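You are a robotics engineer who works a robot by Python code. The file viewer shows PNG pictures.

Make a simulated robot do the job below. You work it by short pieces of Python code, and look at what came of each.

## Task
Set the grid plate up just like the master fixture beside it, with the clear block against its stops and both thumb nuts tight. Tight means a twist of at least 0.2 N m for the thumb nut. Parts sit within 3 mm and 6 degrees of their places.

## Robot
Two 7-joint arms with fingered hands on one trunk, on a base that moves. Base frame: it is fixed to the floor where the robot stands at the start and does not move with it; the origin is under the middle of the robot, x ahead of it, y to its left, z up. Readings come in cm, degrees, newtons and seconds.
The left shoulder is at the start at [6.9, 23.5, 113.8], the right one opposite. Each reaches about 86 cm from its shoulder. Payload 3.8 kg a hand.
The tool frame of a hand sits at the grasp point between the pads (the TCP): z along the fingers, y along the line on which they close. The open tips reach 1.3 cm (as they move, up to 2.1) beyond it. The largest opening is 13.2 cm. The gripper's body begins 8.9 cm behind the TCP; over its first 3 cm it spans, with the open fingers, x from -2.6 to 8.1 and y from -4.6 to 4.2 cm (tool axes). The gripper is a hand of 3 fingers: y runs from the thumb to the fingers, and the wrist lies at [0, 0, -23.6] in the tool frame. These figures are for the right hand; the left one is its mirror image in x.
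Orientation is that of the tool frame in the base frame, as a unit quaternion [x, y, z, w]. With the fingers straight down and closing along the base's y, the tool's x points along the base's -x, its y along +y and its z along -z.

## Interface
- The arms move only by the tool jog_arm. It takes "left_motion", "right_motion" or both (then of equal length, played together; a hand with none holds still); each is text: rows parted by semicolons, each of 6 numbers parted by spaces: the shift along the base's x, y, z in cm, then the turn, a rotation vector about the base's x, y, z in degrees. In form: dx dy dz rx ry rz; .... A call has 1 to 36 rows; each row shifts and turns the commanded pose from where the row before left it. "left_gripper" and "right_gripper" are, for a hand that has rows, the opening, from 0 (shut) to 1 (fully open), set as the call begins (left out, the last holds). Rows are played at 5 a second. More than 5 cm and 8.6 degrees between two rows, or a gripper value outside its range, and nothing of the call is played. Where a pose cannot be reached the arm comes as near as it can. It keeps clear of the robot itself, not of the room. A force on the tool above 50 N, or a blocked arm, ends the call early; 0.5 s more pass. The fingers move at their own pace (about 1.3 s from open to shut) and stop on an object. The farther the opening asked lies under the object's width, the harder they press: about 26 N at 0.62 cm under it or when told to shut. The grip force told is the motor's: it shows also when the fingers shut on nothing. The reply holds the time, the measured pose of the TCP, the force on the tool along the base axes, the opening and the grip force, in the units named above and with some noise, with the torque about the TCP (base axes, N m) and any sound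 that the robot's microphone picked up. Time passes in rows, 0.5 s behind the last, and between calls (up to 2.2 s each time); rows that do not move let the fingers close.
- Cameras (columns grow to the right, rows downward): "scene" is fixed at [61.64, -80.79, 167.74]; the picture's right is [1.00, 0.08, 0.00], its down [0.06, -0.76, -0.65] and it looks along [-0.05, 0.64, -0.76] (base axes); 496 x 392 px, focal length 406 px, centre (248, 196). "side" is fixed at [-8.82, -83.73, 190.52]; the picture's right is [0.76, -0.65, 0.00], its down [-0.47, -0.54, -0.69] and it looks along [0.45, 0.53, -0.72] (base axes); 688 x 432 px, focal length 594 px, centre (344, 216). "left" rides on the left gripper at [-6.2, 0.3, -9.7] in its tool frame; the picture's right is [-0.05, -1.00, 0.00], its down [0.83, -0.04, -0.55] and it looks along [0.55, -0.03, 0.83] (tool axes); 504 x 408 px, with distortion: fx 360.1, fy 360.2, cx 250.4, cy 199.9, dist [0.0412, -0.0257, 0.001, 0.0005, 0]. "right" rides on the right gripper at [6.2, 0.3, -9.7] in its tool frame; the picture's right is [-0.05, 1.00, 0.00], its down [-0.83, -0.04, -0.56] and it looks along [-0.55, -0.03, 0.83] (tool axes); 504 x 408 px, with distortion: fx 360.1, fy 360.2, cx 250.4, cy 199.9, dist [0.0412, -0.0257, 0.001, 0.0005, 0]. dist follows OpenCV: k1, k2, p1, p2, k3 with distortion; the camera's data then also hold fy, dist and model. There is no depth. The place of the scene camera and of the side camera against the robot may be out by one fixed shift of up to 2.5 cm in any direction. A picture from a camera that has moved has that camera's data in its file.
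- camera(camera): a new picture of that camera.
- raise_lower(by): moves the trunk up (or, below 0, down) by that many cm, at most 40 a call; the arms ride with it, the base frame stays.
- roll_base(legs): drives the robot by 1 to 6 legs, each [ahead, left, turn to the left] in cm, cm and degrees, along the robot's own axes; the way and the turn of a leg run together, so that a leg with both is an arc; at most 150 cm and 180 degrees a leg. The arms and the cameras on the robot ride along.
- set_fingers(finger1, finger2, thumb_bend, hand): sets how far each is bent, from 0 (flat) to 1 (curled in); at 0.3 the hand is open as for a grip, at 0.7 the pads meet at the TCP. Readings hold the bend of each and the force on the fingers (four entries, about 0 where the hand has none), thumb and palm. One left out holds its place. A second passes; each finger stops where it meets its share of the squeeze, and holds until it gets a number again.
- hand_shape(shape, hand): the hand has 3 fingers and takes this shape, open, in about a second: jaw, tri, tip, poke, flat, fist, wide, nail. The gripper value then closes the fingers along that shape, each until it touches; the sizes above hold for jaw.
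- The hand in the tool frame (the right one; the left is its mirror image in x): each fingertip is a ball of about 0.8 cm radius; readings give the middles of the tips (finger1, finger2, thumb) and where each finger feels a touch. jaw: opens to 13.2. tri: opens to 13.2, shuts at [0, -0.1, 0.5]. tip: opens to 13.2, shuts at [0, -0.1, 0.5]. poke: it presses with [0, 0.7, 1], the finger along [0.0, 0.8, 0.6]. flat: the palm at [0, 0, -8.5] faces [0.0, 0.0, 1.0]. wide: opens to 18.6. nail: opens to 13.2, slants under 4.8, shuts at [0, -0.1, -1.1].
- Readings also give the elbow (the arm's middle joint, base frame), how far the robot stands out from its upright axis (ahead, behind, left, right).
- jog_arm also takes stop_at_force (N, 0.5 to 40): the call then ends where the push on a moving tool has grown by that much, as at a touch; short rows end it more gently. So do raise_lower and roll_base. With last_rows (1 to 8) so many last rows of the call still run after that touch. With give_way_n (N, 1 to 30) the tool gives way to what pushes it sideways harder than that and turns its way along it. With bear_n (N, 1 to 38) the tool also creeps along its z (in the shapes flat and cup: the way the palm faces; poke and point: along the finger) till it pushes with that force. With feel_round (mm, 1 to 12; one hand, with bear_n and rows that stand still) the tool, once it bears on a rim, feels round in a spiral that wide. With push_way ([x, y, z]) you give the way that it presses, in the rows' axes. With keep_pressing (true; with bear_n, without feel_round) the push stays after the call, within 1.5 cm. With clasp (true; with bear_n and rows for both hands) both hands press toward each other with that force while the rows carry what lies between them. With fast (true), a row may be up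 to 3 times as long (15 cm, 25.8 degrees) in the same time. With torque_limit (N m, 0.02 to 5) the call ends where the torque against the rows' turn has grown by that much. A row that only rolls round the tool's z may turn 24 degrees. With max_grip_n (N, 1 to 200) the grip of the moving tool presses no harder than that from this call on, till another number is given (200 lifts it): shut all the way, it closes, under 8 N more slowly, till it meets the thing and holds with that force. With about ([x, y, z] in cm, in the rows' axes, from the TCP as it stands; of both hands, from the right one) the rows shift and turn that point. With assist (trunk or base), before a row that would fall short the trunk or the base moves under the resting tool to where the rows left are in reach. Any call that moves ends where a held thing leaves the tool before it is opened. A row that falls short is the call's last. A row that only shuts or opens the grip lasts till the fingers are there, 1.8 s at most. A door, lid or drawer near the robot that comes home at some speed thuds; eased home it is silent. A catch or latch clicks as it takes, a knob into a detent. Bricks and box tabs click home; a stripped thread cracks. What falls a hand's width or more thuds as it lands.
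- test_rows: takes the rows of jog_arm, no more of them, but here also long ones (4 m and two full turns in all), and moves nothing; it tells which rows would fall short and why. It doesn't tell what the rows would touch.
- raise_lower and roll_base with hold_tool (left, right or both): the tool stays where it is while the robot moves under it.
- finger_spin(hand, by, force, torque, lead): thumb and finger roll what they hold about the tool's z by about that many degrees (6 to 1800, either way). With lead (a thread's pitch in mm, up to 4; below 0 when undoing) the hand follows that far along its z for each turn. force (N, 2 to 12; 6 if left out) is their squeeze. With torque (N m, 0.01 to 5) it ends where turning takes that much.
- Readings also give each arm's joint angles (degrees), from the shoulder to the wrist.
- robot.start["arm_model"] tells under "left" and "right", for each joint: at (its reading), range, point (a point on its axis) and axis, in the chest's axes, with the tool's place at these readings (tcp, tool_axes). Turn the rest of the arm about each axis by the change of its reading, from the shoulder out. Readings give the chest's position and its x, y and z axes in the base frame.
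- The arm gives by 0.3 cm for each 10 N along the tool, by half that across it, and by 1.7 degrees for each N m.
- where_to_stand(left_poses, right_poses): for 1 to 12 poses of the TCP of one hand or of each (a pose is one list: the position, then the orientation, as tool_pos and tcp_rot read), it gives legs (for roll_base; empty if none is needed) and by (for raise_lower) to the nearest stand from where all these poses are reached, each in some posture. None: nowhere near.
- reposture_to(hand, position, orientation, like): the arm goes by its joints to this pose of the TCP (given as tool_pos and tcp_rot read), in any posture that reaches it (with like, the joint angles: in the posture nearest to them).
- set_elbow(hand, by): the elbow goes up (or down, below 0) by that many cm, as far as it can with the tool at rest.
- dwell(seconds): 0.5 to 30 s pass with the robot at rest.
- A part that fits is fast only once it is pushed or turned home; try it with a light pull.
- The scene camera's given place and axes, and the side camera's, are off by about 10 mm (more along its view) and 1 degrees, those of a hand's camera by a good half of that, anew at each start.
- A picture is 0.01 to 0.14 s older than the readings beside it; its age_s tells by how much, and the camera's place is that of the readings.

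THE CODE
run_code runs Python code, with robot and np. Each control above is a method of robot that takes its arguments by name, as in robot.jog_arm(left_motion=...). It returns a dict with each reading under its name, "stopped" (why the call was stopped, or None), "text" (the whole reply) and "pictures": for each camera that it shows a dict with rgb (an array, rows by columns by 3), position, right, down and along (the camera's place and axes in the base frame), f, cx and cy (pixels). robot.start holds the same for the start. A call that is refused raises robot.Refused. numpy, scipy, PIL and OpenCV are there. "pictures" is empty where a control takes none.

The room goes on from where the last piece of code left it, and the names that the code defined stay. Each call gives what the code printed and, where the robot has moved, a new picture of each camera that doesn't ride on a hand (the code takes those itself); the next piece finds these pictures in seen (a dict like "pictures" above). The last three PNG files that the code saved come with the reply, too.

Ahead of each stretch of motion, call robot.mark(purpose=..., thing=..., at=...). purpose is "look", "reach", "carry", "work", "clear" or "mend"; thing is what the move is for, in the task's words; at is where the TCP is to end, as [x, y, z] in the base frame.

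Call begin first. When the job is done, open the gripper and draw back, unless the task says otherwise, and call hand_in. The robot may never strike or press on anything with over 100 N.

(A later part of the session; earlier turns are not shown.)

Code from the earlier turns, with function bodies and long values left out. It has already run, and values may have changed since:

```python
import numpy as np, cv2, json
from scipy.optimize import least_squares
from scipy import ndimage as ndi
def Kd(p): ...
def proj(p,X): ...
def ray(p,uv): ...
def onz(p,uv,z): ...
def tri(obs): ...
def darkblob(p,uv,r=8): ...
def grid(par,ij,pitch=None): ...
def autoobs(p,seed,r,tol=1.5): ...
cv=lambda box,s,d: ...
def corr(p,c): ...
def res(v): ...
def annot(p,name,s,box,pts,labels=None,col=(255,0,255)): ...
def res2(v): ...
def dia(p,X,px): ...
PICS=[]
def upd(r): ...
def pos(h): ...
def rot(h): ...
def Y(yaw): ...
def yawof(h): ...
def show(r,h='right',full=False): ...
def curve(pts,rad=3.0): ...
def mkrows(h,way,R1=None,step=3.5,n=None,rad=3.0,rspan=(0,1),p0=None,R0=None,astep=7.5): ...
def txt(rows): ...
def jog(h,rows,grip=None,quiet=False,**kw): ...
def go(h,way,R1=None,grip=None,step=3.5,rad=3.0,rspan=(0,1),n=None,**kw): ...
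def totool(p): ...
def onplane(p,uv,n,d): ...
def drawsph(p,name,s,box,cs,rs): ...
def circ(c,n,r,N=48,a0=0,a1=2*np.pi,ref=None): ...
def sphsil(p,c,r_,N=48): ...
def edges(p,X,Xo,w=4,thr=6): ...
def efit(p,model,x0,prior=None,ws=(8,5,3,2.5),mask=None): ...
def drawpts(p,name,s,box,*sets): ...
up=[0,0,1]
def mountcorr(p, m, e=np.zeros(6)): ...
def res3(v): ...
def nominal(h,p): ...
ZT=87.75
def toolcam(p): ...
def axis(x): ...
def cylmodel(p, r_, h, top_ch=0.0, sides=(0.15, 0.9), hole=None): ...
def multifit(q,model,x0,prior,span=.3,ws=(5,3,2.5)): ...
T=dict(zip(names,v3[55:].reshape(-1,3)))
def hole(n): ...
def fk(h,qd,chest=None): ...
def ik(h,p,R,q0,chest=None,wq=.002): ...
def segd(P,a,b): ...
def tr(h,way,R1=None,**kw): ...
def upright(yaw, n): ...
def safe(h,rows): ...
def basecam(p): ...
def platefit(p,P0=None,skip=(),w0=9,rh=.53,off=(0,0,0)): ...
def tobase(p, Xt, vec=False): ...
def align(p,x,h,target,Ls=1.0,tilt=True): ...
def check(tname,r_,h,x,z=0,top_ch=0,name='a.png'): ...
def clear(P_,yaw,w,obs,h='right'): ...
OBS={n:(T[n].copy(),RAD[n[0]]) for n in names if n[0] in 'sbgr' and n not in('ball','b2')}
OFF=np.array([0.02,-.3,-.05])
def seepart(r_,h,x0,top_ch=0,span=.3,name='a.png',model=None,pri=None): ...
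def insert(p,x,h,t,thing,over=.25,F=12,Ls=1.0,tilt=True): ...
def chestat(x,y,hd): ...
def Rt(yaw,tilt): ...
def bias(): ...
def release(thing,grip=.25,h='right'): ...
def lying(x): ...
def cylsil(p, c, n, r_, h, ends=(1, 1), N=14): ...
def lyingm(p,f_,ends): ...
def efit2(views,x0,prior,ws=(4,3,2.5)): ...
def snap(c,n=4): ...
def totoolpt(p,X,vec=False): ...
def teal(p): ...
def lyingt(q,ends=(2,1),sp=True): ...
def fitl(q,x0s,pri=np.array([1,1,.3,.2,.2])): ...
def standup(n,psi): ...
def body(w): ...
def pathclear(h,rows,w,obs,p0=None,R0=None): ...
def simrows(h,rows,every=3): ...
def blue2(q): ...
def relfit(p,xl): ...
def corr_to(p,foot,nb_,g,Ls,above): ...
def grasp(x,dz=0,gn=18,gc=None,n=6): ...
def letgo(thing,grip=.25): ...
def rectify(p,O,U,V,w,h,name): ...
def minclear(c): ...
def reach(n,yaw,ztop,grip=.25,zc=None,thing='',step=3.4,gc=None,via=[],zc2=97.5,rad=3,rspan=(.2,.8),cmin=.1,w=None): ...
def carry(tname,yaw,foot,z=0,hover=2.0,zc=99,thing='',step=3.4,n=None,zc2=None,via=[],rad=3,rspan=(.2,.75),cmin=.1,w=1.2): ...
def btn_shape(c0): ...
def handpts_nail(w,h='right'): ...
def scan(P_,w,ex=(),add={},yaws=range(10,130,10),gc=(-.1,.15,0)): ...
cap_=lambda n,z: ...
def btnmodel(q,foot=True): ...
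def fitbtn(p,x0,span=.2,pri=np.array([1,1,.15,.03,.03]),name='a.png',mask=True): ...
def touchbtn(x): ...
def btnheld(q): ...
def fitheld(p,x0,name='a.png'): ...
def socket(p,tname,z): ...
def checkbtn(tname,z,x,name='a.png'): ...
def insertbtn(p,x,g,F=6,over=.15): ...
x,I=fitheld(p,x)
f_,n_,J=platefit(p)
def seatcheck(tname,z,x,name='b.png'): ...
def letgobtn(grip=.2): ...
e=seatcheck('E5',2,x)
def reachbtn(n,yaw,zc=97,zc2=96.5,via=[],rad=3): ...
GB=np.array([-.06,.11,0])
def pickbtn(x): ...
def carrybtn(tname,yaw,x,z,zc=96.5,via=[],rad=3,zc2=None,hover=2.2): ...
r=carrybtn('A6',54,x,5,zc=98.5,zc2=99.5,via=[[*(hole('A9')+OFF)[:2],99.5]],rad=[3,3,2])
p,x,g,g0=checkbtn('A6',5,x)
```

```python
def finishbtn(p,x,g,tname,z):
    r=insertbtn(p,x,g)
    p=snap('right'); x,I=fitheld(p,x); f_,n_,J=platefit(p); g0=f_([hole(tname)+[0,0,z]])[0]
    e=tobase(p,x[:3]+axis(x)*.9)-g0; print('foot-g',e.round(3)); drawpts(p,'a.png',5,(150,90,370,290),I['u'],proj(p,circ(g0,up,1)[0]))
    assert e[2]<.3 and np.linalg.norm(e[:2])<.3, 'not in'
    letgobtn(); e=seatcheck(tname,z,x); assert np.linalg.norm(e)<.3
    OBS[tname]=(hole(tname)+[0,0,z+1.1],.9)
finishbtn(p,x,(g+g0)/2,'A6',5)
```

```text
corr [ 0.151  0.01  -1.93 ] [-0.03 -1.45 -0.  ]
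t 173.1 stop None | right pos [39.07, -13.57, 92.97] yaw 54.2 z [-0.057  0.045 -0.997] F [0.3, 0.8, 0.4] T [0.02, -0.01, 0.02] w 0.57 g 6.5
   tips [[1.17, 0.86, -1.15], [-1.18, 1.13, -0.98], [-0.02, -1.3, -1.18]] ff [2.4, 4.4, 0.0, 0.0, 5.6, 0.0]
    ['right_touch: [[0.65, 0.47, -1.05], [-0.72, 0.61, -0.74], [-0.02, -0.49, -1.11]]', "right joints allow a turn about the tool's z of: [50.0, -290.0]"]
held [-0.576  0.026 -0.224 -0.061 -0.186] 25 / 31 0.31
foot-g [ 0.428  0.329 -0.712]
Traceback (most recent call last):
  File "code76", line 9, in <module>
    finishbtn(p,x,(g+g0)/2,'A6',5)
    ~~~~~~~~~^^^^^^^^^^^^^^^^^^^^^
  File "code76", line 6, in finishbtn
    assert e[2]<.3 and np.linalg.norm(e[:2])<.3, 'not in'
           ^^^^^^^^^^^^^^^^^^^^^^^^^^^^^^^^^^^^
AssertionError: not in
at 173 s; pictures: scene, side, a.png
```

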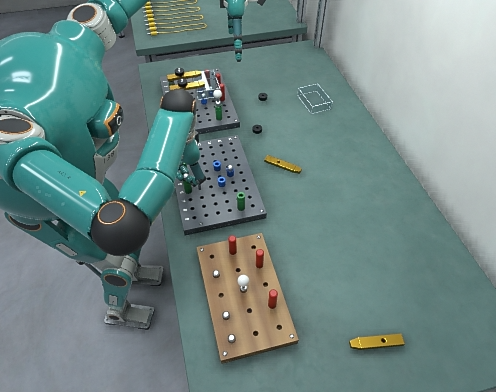

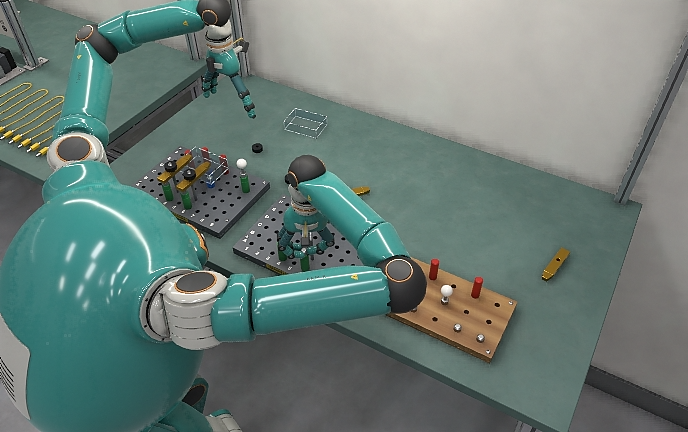

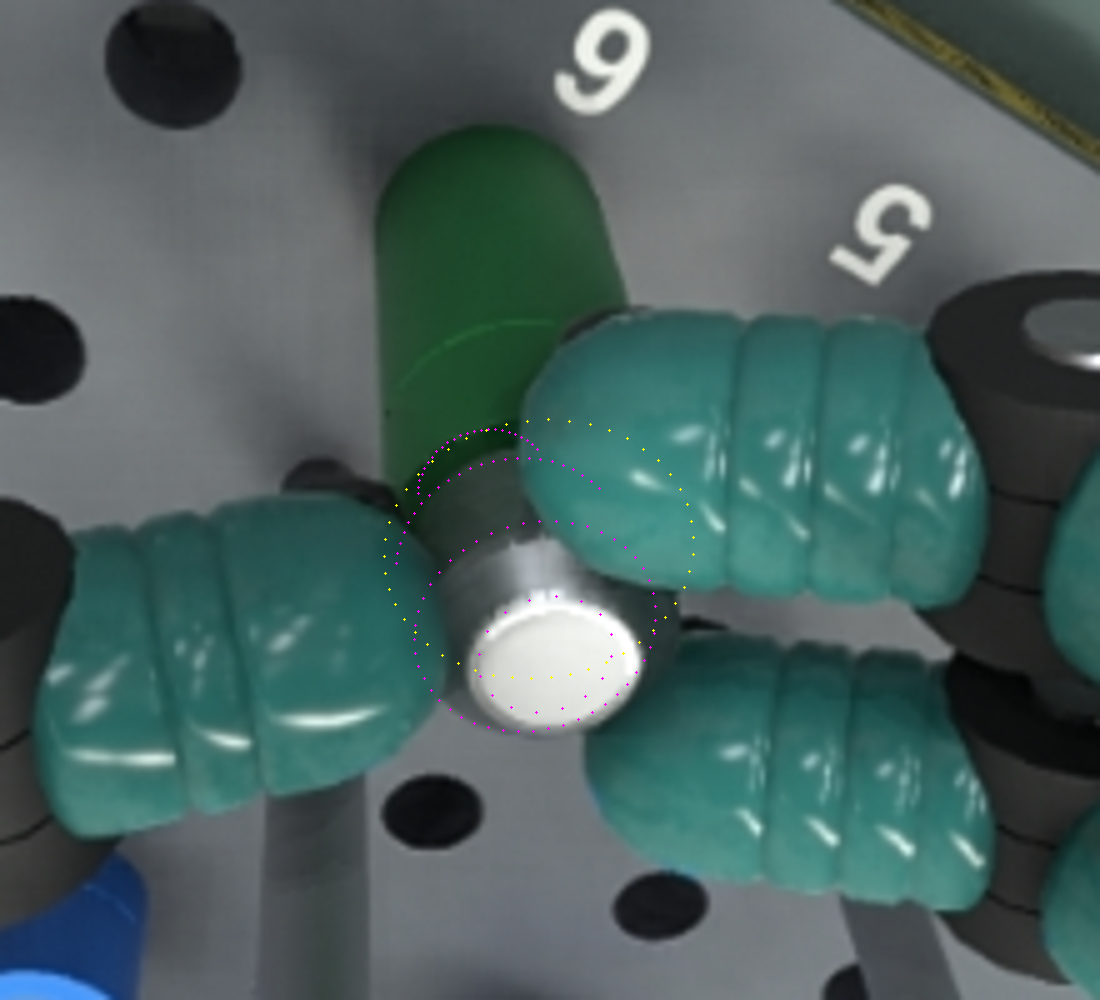

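```python
def finishbtn(p,x,g,tname,z):
    r=insertbtn(p,x,g)
    p=snap('right'); x2=fitbtn(p,x,pri=np.array([1,1,.03,.04,.04]),span=.05); f_,n_,J=platefit(p); g0=f_([hole(tname)+[0,0,z]])[0]
    e=tobase(p,x2[:3]+axis(x2)*.9)-g0; print('foot-g',e.round(3))
    assert e[2]<.3 and np.linalg.norm(e[:2])<.3, 'not in'
    letgobtn(); e=seatcheck(tname,z,x); assert np.linalg.norm(e)<.3
    OBS[tname]=(hole(tname)+[0,0,z+1.1],.9)
letgobtn(); e=seatcheck('A6',5,x); assert np.linalg.norm(e)<.3
OBS['A6']=(hole('A6')+[0,0,6.1],.9)
x=reachbtn('s2',24,zc=99.5,rad=[2,3])
```

```text
t 174.6 stop None | right pos [38.82, -13.48, 92.81] yaw 54.2 z [-0.057  0.045 -0.997] F [-0.1, 0.8, -0.1] T [0.02, 0.02, 0.01] w 2.68 g 0.1
   tips [[1.25, 2.07, -1.04], [-1.23, 2.23, -1.09], [0.0, -2.18, -1.21]] ff [0.1, 0.0, 0.0, 0.1, 0.0, 0.0]
    ['left_mean force: [0.25, 0.06, 0.11]', 'right_mean force: [0.25, 0.03, 0.15]', "right joints allow a turn about the tool's z of: [50.0, -290.0]"]
button [ 0.378  0.147 -1.63   0.168 -0.119] 40 / 51 0.27
seat [-0.336 -0.567  0.604] [-0.058 -0.151  0.014]
Traceback (most recent call last):
  File "code77", line 9, in <module>
    letgobtn(); e=seatcheck('A6',5,x); assert np.linalg.norm(e)<.3
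                                              ^^^^^^^^^^^^^^^^^^^^
AssertionError
at 175 s; pictures: scene, side, b.png
```

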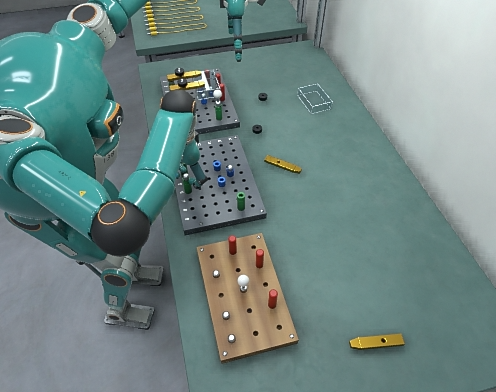

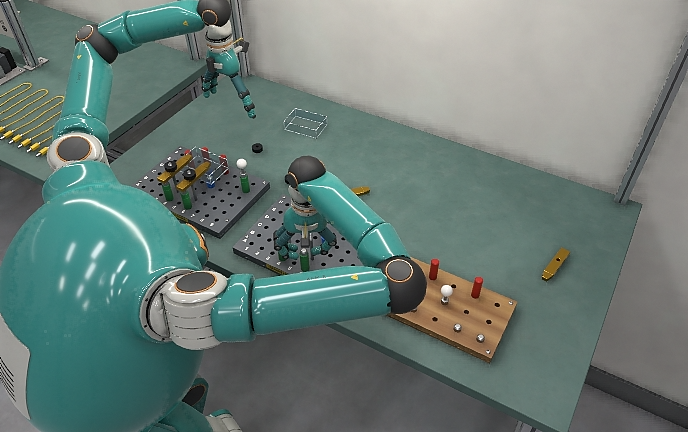

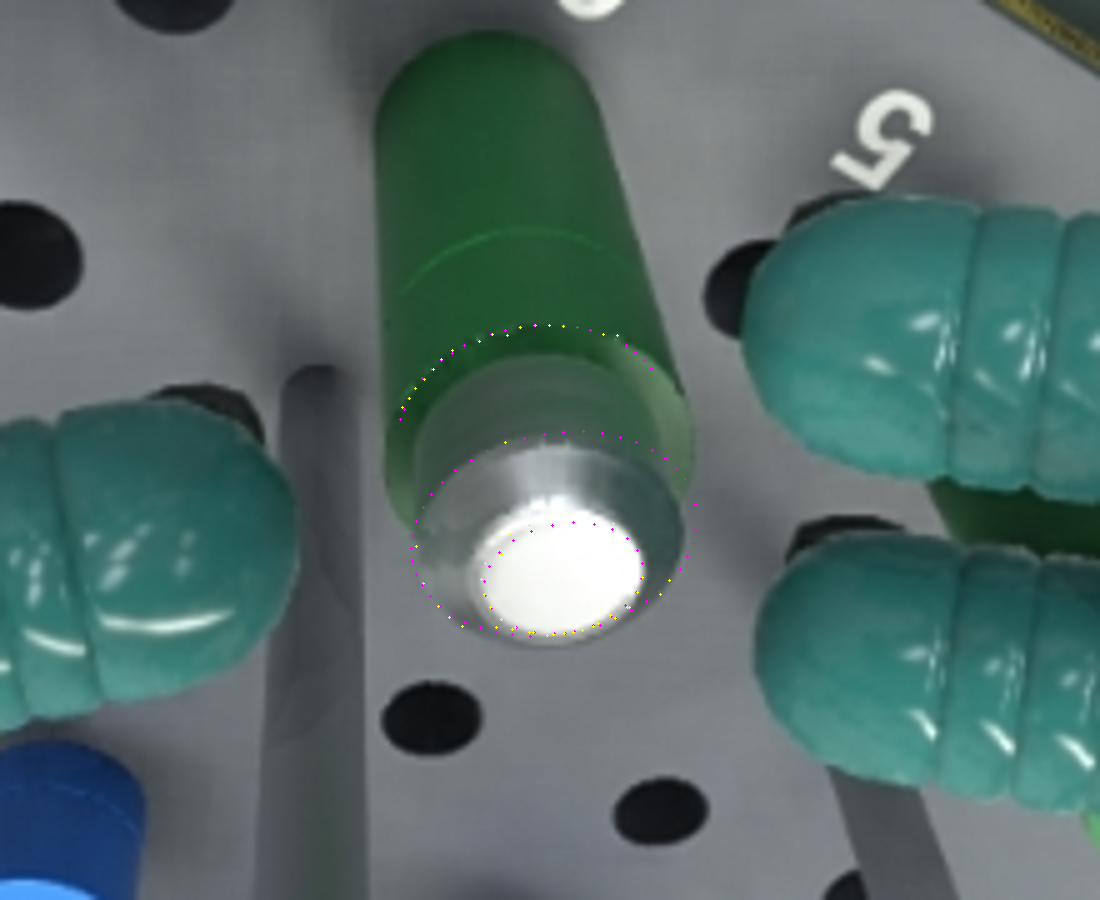

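```python
def seatcheck(tname,z,x=None,name='b.png'):
    p=snap('right'); q=toolcam(p); f_,n_,J=platefit(p); g0=f_([hole(tname)+[0,0,z]])[0]
    n=totoolpt(p,-n_,True); x0=np.r_[totoolpt(p,g0+n_*.9),n[0]/n[2],n[1]/n[2]]
    x,I=efit(q,btnmodel(q),x0,prior=np.array([.1,.1,.04,.02,.02]),ws=(3,2.5,2),mask=teal(q))
    e=tobase(p,x[:3]+axis(x)*.9)-g0; print('seat',e.round(3),I['inl'],I['n'],I['med'])
    drawpts(q,name,5,(150,110,370,290),I['u'],proj(p,circ(g0,up,1)[0])); return e if I['inl']>.6*I['n'] else np.ones(3)
def finishbtn(p,x,g,tname,z):
    r=insertbtn(p,x,g); assert not r['stopped']
    e=seatcheck(tname,z,name='a.png'); assert e[2]<.3 and np.linalg.norm(e[:2])<.3, 'not in'
    letgobtn(); e=seatcheck(tname,z); assert np.linalg.norm(e)<.3
    OBS[tname]=(hole(tname)+[0,0,z+1.1],.9)
e=seatcheck('A6',5); assert np.linalg.norm(e)<.3
OBS['A6']=(hole('A6')+[0,0,6.1],.9)
x=reachbtn('s2',24,zc=99.5,rad=[2,3])
```

```text
seat [-0.007 -0.043  0.005] 27 32 0.18
0.7A6 1.7B6 2.7B6 3.4B6 4.2B6 5.5B6 7.5B6 6.6r1 6.0r1 5.8r1 4.9r1 3.9r1 2.6r1 2.2top 1.2top
t 178.0 stop None | right pos [49.77, -37.28, 89.1] yaw 23.8 z [ 0.001 -0.006 -1.   ] F [-0.9, 0.0, -0.2] T [0.0, 0.02, -0.02] w 2.69 g 0.0
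   tips [[1.25, 2.07, -1.04], [-1.23, 2.23, -1.09], [0.0, -2.18, -1.21]] ff [0.1, 0.0, 0.1, 0.1, 0.0, 0.0]
    ["right joints allow a turn about the tool's z of: [60.0, -270.0]"]
button [-0.52   0.154  1.079 -0.053 -0.158] 38 / 48 0.32
at 178 s; pictures: scene, side, b.png, a.png
```

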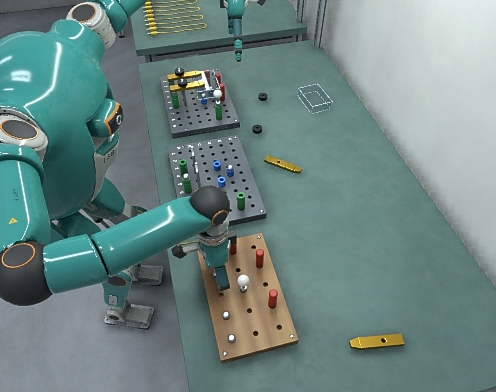

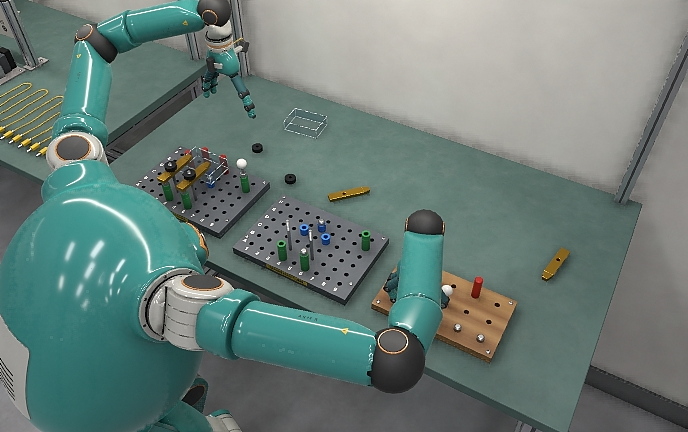

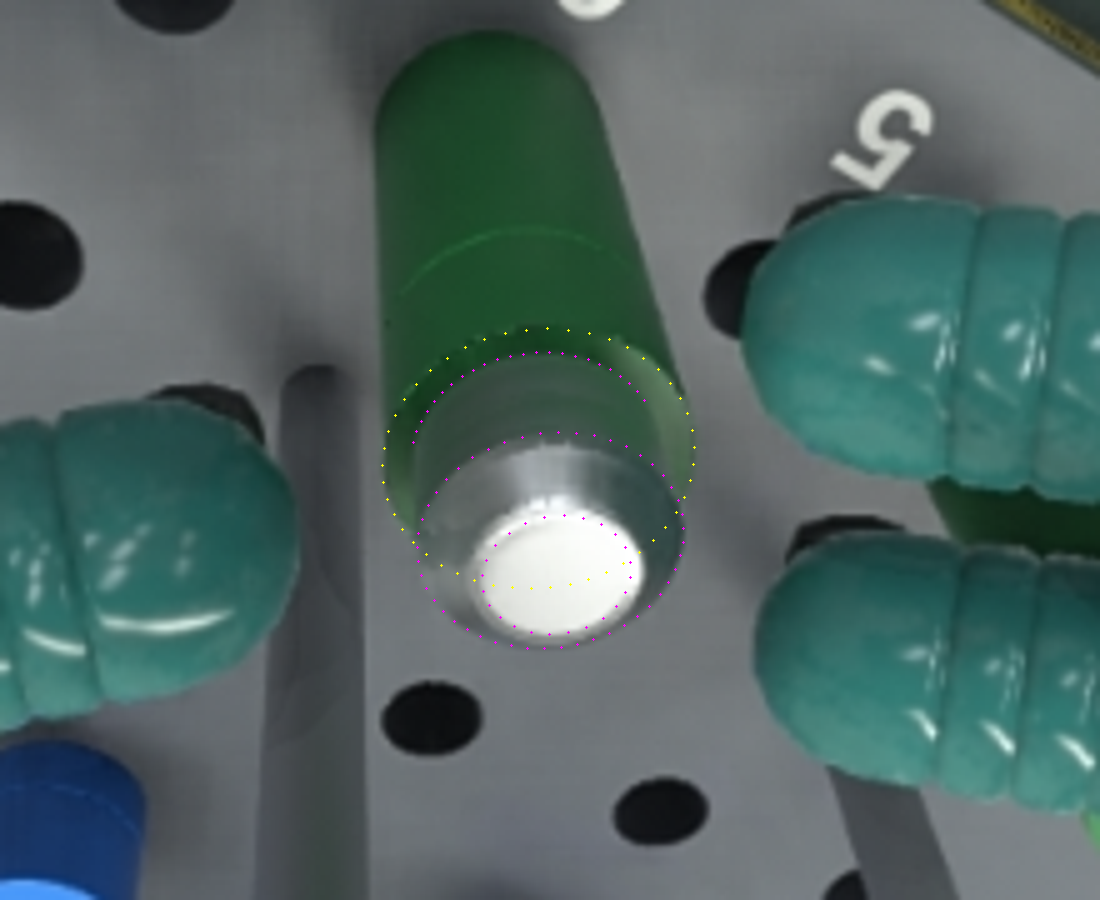

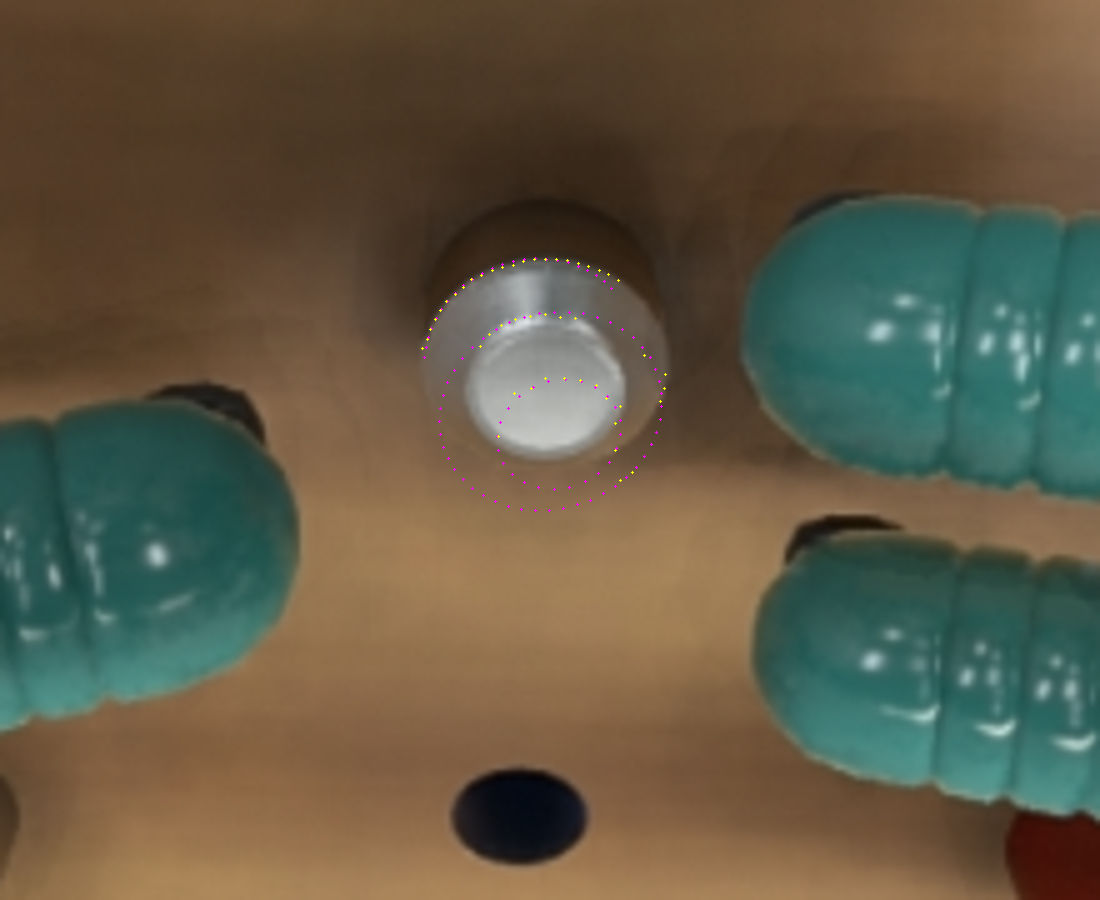

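```python
def fittray(p,name='a.png'):
    q=toolcam(p); z=pos('right')[2]-87.81-.92; m=btnmodel(q); out=[]
    for a in np.arange(-.6,.61,.2):
        for b in np.arange(-.4,.41,.2):
            try: out.append(efit(q,lambda x:m([x[0],x[1],z,0,0]),[GB[0]+a,GB[1]+b],ws=(4,2.5,2)))
            except Exception: pass
    x,I=max(out,key=lambda a:a[1]['inl'])
    x,I=efit(q,lambda x:m([*x,0,0]),[*x,z],prior=np.array([1,1,.1]),ws=(2.5,2)); print('tray button',x.round(3),'z0 %.2f'%z,I['inl'],I['n'],I['med'])
    drawpts(q,name,5,(150,110,370,290),I['u']); assert I['inl']>=40 and abs(x[2]-z)<.25
    return np.r_[x,0,0]
def reachbtn(n,yaw,zc=97,zc2=96.5,via=[],rad=3):
    r=reach(n,yaw,T[n][2]+OFF[2]-(ZT+.85),grip=None,thing='rest button',zc=zc,zc2=zc2,gc=GB,via=via,rad=rad,w=2.7,step=3.0); del OBS[n]
    return fittray(snap('right'))
x=fittray(PICS[-1])
```

```text
tray button [0.269 0.123 0.385] z0 0.37 70 70 0.09
at 178 s; pictures: a.png
```

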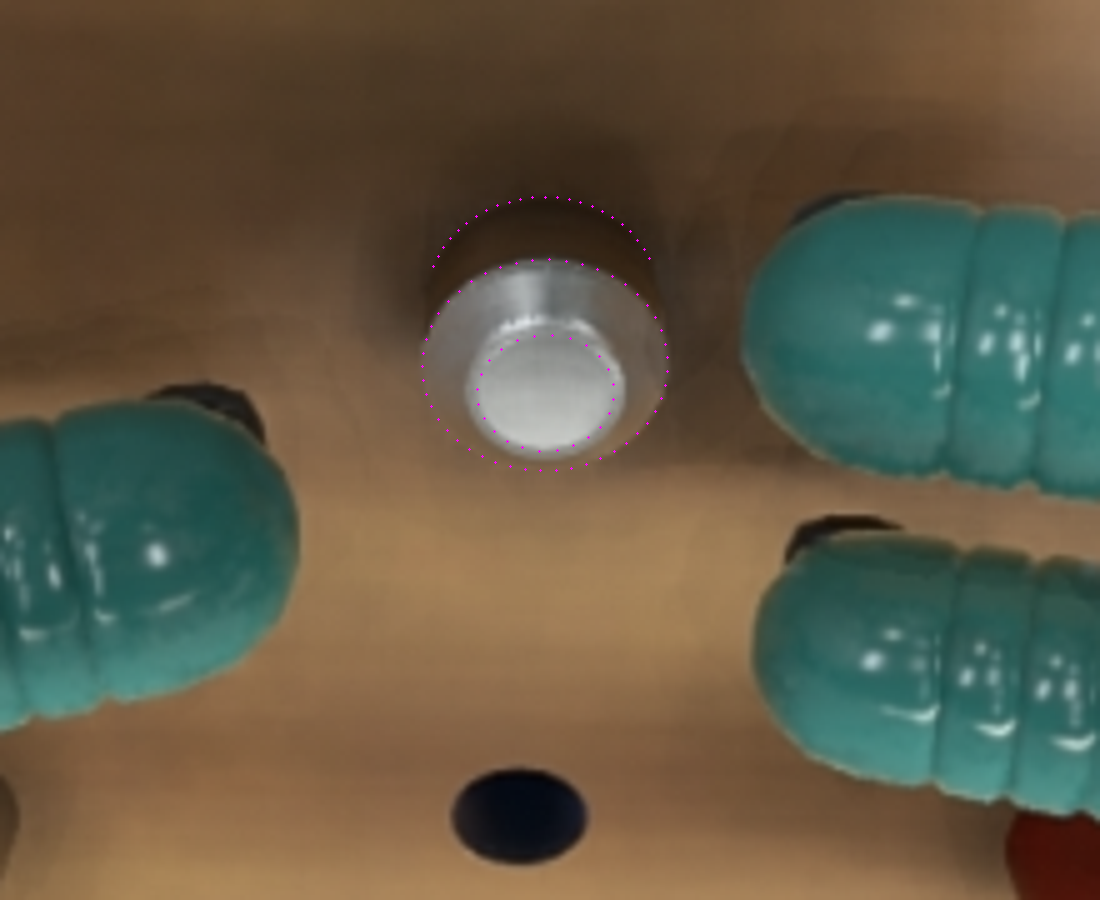

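```python
def efit(p,model,x0,prior=None,ws=(8,5,3,2.5),mask=None):
    x=np.array(x0,float); x00=x.copy()
    for w in ws:
        E=[edges(p,X,Xo,w) for X,Xo in model(x)]
        e=np.vstack([a[0] for a in E]); nn=np.vstack([a[1] for a in E]); ok=np.concatenate([a[2] for a in E])
        if mask is not None:
            ii=np.clip(e.round().astype(int),0,[503,407]); ok&=~mask[ii[:,1],ii[:,0]]
        c=max(1,w/2.5)
        def raw(x): return ((proj(p,np.vstack([a[0] for a in model(x)]))-e)*nn).sum(1)[ok]
        def f(x):
            r=raw(x)/.4; r=np.sign(r)*c*np.sqrt(np.log1p((r/c)**2))
            return r if prior is None else np.r_[r,(x-x00)/prior]
        x=least_squares(f,x,x_scale='jac').x
    r=raw(x)
    return x,dict(n=int(ok.sum()),inl=int((abs(r)<.8).sum()),med=round(float(np.median(abs(r))),2),e=e[ok],u=proj(p,np.vstack([a[0] for a in model(x)])))
def teal(p):
    a=p['rgb'].astype(float); m=(a[...,1]>a[...,0]*1.3)&(a[...,1]>a[...,2]*.98)&(a[...,1]<a[...,2]*1.25)&(a[...,1]>25)
    return ndi.binary_dilation(ndi.binary_opening(m,iterations=2),iterations=2)
XB=np.array([-.07,.1,-.93,0,-.08])
def pickbtn(x):
    r=touchbtn(x); assert r['stopped']
    r=jog('right',np.zeros((6,6)),grip=0,max_grip_n=8)
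    p=snap('right'); x=fitbtn(p,[-.05,.1,-.95,0,-.04],pri=np.array([1,1,.03,.05,.05]),span=.08,name='b.png')
    f=r['right_finger forces']; assert min(f[0],f[1],f[4])>1.0 and .3<r['right_gripper_width']<1.0 and abs(x[0])<.25 and abs(x[1]-.1)<.25
    return x
x=pickbtn(x)
r=carrybtn('D4',25,XB,2,zc=99,zc2=98.5,via=[[48,-13,99]],rad=[3,4,2.5]); print(r['right_joint angles'])
p,x,g,g0=checkbtn('D4',2,XB)
```

```text
t 180.0 stop stopped in row 7 (right hand): the force on the tool changed by as much as was asked; the commanded pose now lies on the row's line, as far along as the tool got | right pos [49.32, -37.5, 87.77] yaw 23.8 z [-0.001 -0.004 -1.   ] F [-0.8, 0.5, 2.2] T [0.03, 0.03, -0.03] w 2.61 g 0.1
   tips [[1.25, 2.07, -1.04], [-1.14, 2.06, -1.06], [0.0, -2.18, -1.21]] ff [0.8, 1.0, 0.0, 0.0, 0.1, 0.0]
    ['right_touch: [[1.15, 1.69, -0.38], [-1.26, 1.77, -0.26], -]', "right joints allow a turn about the tool's z of: [60.0, -270.0]", "stopped in row 7 (right hand): the force on the tool changed by as much as was asked; the commanded pose now lies on the row's line, as far along as the tool got"]
t 182.0 stop None | right pos [49.32, -37.48, 87.77] yaw 23.8 z [ 0.001 -0.004 -1.   ] F [-0.6, 0.0, 1.6] T [0.04, 0.0, 0.0] w 0.61 g 5.8
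   tips [[1.16, 0.7, -1.15], [-1.19, 1.36, -1.1], [0.01, -1.36, -1.3]] ff [1.0, 6.3, 0.0, 0.0, 3.8, 0.0]
    ['left_mean force: [-0.07, 0.15, 0.08]', 'right_mean force: [-0.18, 0.45, 1.52]', 'right_touch: [[0.51, 0.36, -1.15], [-0.99, 0.91, -0.52], [-0.11, -0.56, -1.29]]', "right joints allow a turn about the tool's z of: [60.0, -270.0]"]
button [-0.2    0.104 -0.957  0.03   0.046] 23 / 31 0.27
Traceback (most recent call last):
  File "code80", line 27, in <module>
    x=pickbtn(x)
  File "code80", line 25, in pickbtn
    f=r['right_finger forces']; assert min(f[0],f[1],f[4])>1.0 and .3<r['right_gripper_width']<1.0 and abs(x[0])<.25 and abs(x[1]-.1)<.25
                                       ^^^^^^^^^^^^^^^^^^^^^^^^^^^^^^^^^^^^^^^^^^^^^^^^^^^^^^^^^^^^^^^^^^^^^^^^^^^^^^^^^^^^^^^^^^^^^^^^^^
AssertionError
at 182 s; pictures: scene, side, b.png
```

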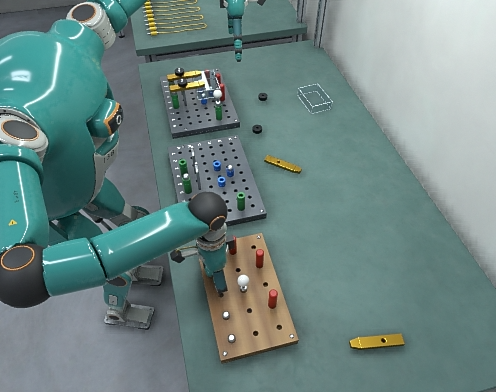

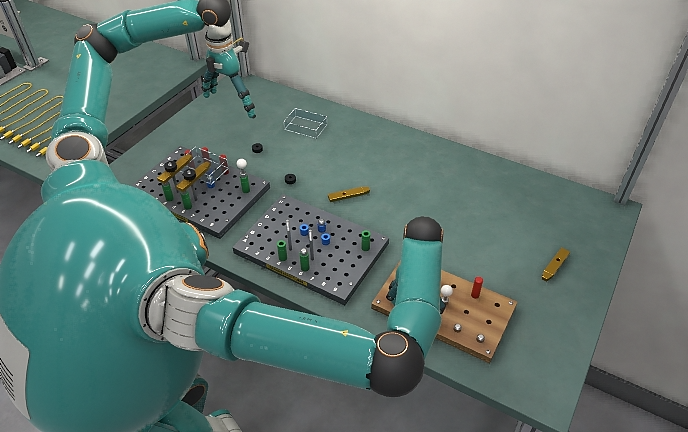

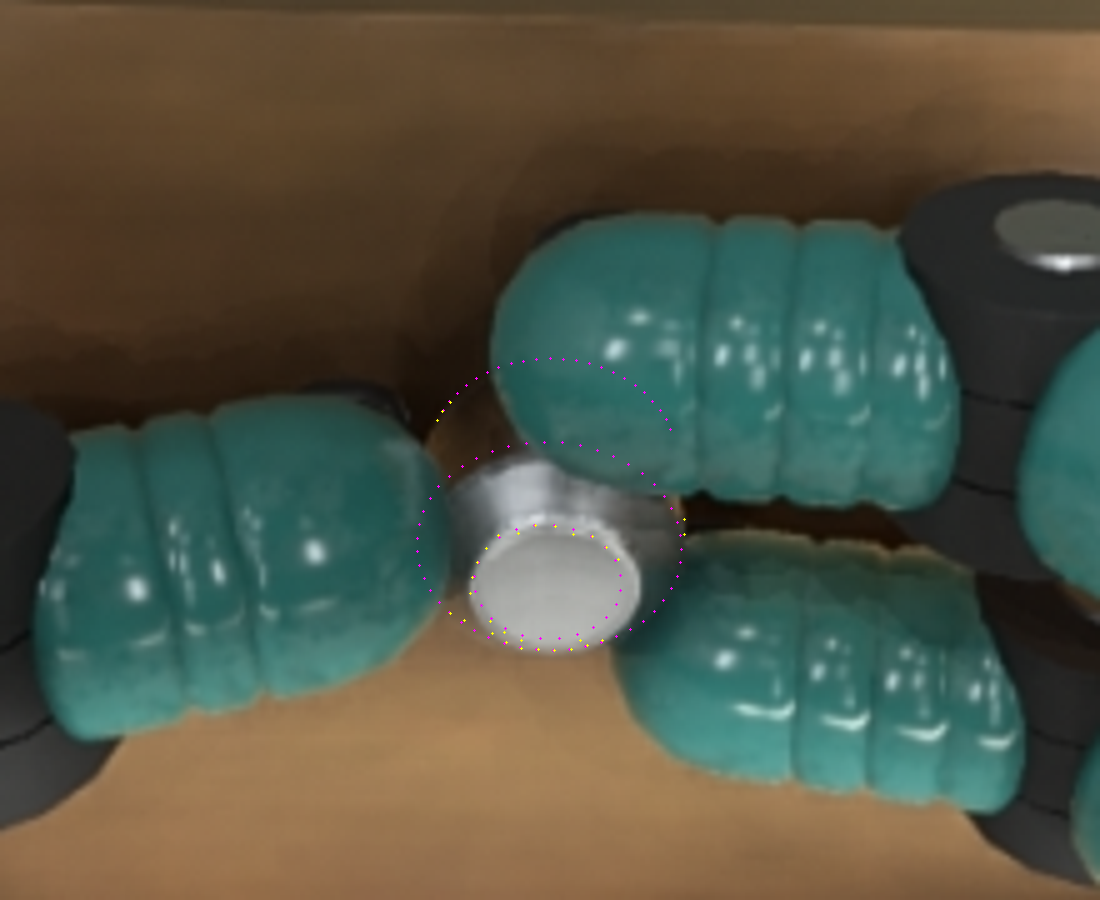

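```python
d=rot('right').apply([-.15,0,0])
r=jog('right',[[d[0]/2,d[1]/2,0,0,0,0]]*2+[[0]*6]*3,grip=0,max_grip_n=8)
p=snap('right'); x=fitbtn(p,[-.08,.1,-.95,0,-.04],pri=np.array([1,1,.03,.05,.05]),span=.08,name='b.png')
```

```text
t 183.1 stop None | right pos [49.32, -37.49, 87.77] yaw 23.8 z [ 0.001 -0.004 -1.   ] F [-1.5, 1.7, 1.7] T [0.02, -0.02, 0.02] w 0.6 g 6.0
   tips [[1.16, 0.7, -1.15], [-1.19, 1.36, -1.1], [0.01, -1.36, -1.3]] ff [1.1, 6.7, 0.0, 0.0, 4.2, 0.0]
    ['left_mean force: [-0.01, -0.25, -0.3]', 'right_mean force: [-0.03, 1.34, 1.5]', 'right_touch: [[0.54, 0.37, -1.14], [-0.74, 0.85, -0.51], [-0.12, -0.64, -1.26]]', "right joints allow a turn about the tool's z of: [60.0, -270.0]"]
button [-0.217  0.097 -0.943  0.039  0.055] 26 / 33 0.4
at 183 s; pictures: scene, side, b.png
```

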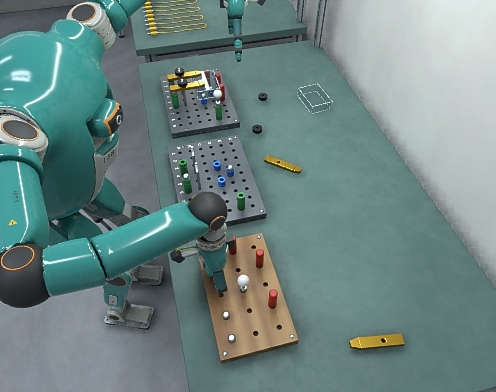

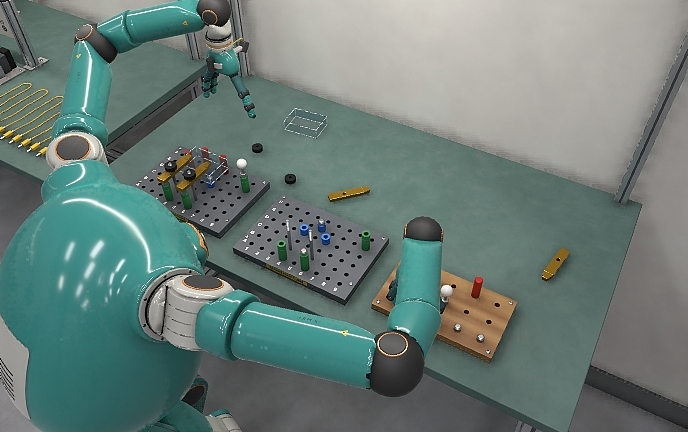

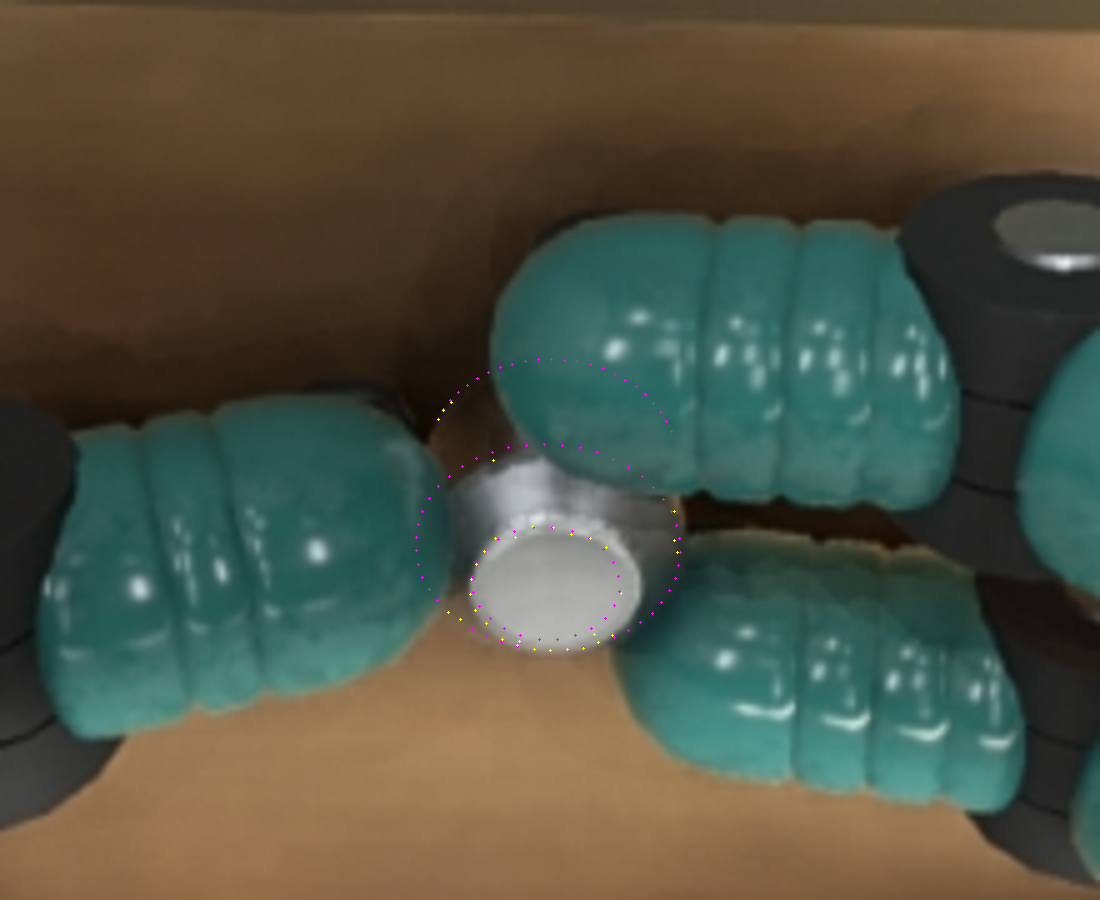

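```python
robot.mark(purpose='mend',thing='rest button',at=pos('right').round(2).tolist())
r=jog('right',np.zeros((1,6)),grip=.16)
x=fittray(snap('right'))
def closebtn(x):
    d=rot('right').apply([x[0]-GB[0],x[1]-GB[1],0]); print('shift',d.round(2))
    if np.linalg.norm(d)<.05: d*=0
    r=jog('right',[[d[0],d[1],0,0,0,0]]+[[0]*6]*5,grip=0,max_grip_n=8)
    p=snap('right'); x=fitbtn(p,[-.05,.1,-.95,0,-.04],pri=np.array([1,1,.03,.05,.05]),span=.08,name='b.png')
    f=r['right_finger forces']; assert min(f[0],f[1],f[4])>1.4 and .3<r['right_gripper_width']<1.0 and abs(x[0])<.25 and abs(x[1]-.1)<.25
    return x
GB=np.array([-.04,.11,0])
x=closebtn(x)
```

```text
t 184.6 stop None | right pos [49.26, -37.49, 87.61] yaw 23.8 z [ 0.001 -0.006 -1.   ] F [1.8, 0.4, 0.6] T [0.0, -0.01, -0.02] w 2.46 g 0.1
   tips [[1.19, 1.94, -1.14], [-1.28, 2.16, -1.04], [-0.05, -2.17, -1.22]] ff [0.7, 0.2, 0.0, 0.1, 0.0, 0.1]
    ['left_mean force: [-0.18, 0.28, 0.15]', 'right_mean force: [-0.27, 0.1, 1.38]', 'right_touch: [[0.96, 1.65, -0.39], -, -]', "right joints allow a turn about the tool's z of: [60.0, -270.0]"]
tray button [-0.222  0.158 -0.916] z0 -1.12 56 64 0.17
shift [ 0.15  0.12 -0.  ]
t 186.0 stop None | right pos [49.6, -37.41, 87.76] yaw 23.8 z [ 0.001 -0.006 -1.   ] F [-0.9, 1.2, 0.1] T [0.01, 0.03, 0.0] w 0.73 g 5.1
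   tips [[1.2, 1.04, -1.16], [-1.2, 1.11, -1.12], [0.04, -1.35, -1.15]] ff [4.1, 2.6, 0.0, 0.0, 3.8, 0.0]
    ['left_mean force: [-0.19, -0.14, -0.11]', 'right_mean force: [-0.44, 0.29, 0.82]', 'right_touch: [[0.69, 0.44, -0.59], [-0.58, 0.64, -0.65], [-0.09, -0.75, -1.2]]', "right joints allow a turn about the tool's z of: [60.0, -270.0]"]
button [-0.001  0.125 -0.934  0.015 -0.062] 26 / 37 0.45
at 186 s; pictures: scene, side, a.png, b.png
```

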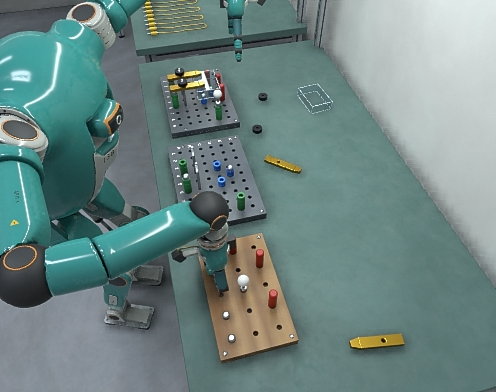

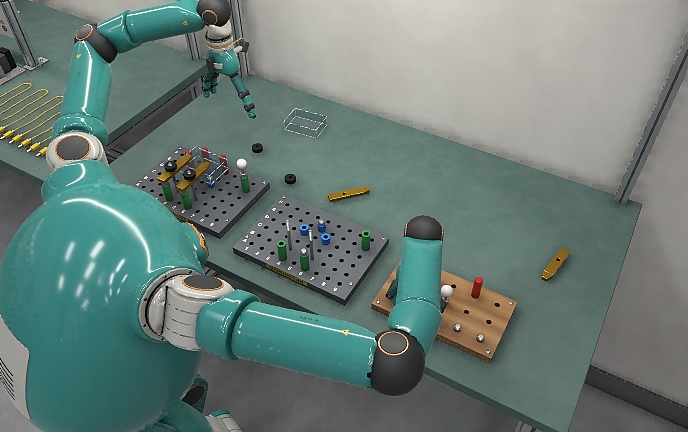

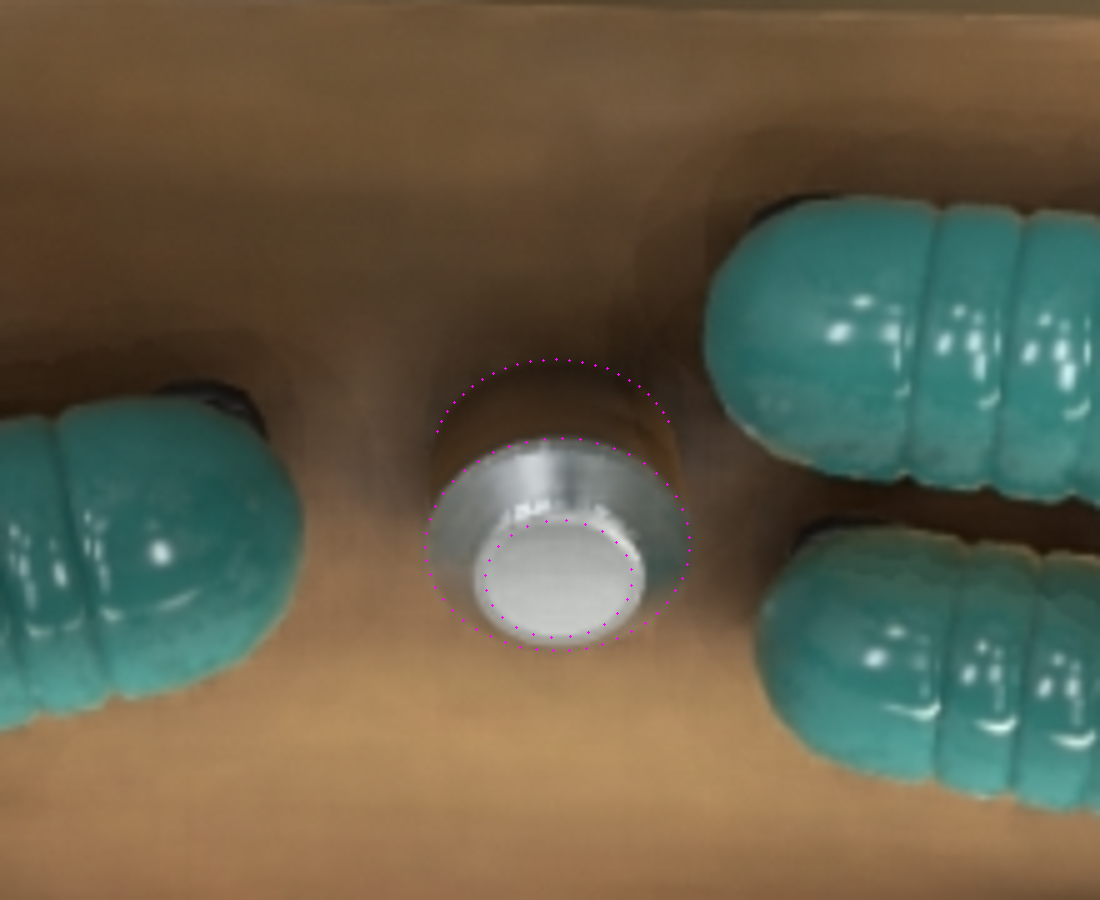

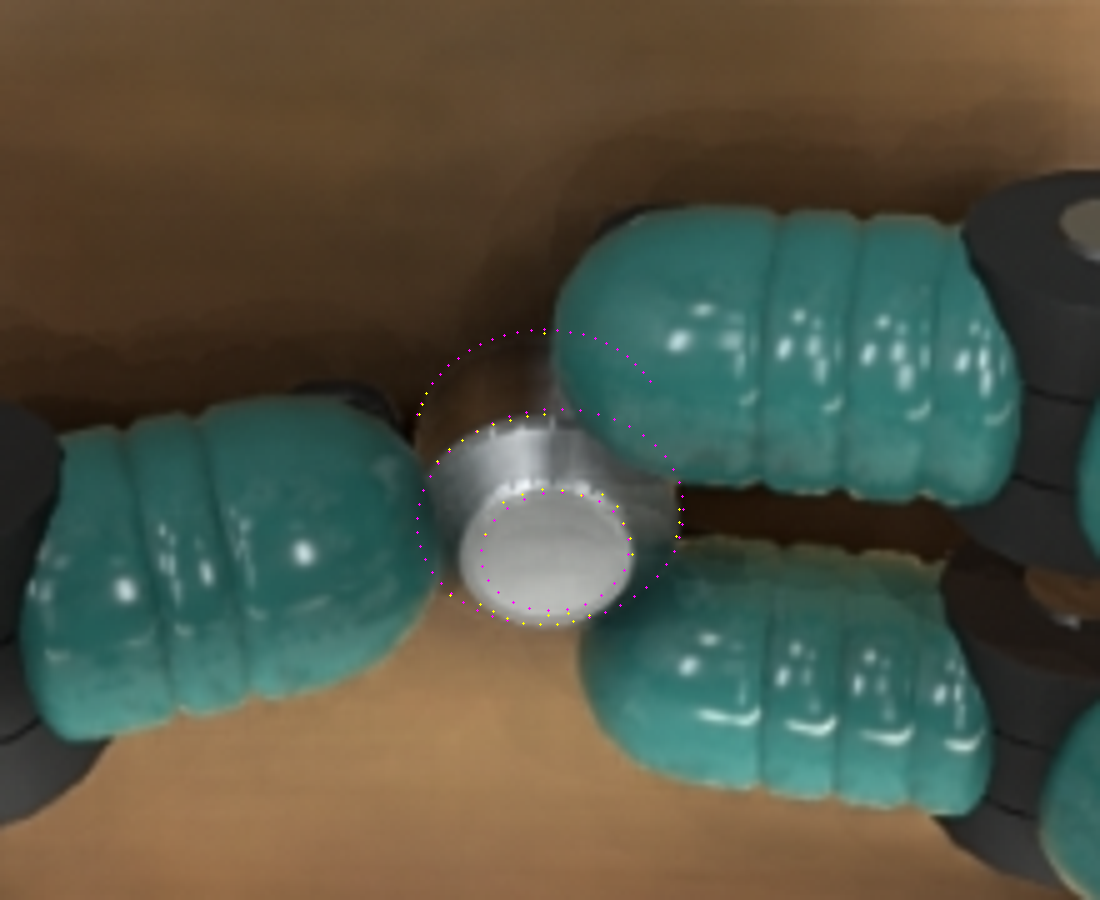

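```python
r=carrybtn('D4',25,XB,2,zc=99,zc2=98.5,via=[[48,-13,99]],rad=[3,4,2.5]); print(r['right_joint angles'])
p,x,g,g0=checkbtn('D4',2,XB)
```

```text
0.3top 1.0top 2.0top 2.6r1 4.0r1 6.2r1 6.4r1 6.2r1 6.2r1 6.8r1 7.5E9 6.3B6 4.7B6 4.0B6 4.0B6 4.2B4 3.7B4 3.4B4 2.9E5 2.2E5
t 190.4 stop None | right pos [45.45, -4.61, 91.92] yaw 25.0 z [-0.029  0.075 -0.997] F [0.2, -0.8, 0.7] T [0.03, -0.01, 0.02] w 0.63 g 5.4
   tips [[1.2, 1.04, -1.16], [-1.2, 1.11, -1.12], [0.04, -1.35, -1.15]] ff [3.3, 2.9, 0.0, 0.0, 3.8, 0.0]
    ['right_touch: [[0.72, 0.55, -0.78], [-0.71, 0.54, -0.73], [-0.11, -0.78, -1.15]]', "right joints allow a turn about the tool's z of: [20.0, -320.0]"]
[101.0, 44.1, -65.7, 106.4, -87.8, 91.4, 149.0]
held [-0.073  0.091 -0.837 -0.047 -0.042] 39 / 44 0.1
plate [-0.079 -0.144  0.111 -0.003  0.005 -0.002  0.543] 9 0.12 socket-grid [ 0.008 -0.014 -0.002] 40 43 0.25
foot-g [0.044 0.14  1.98 ] tip-g [0.079 0.212 0.783] axis [0.034 0.063 0.002]
at 190 s; pictures: scene, side, a.png
```

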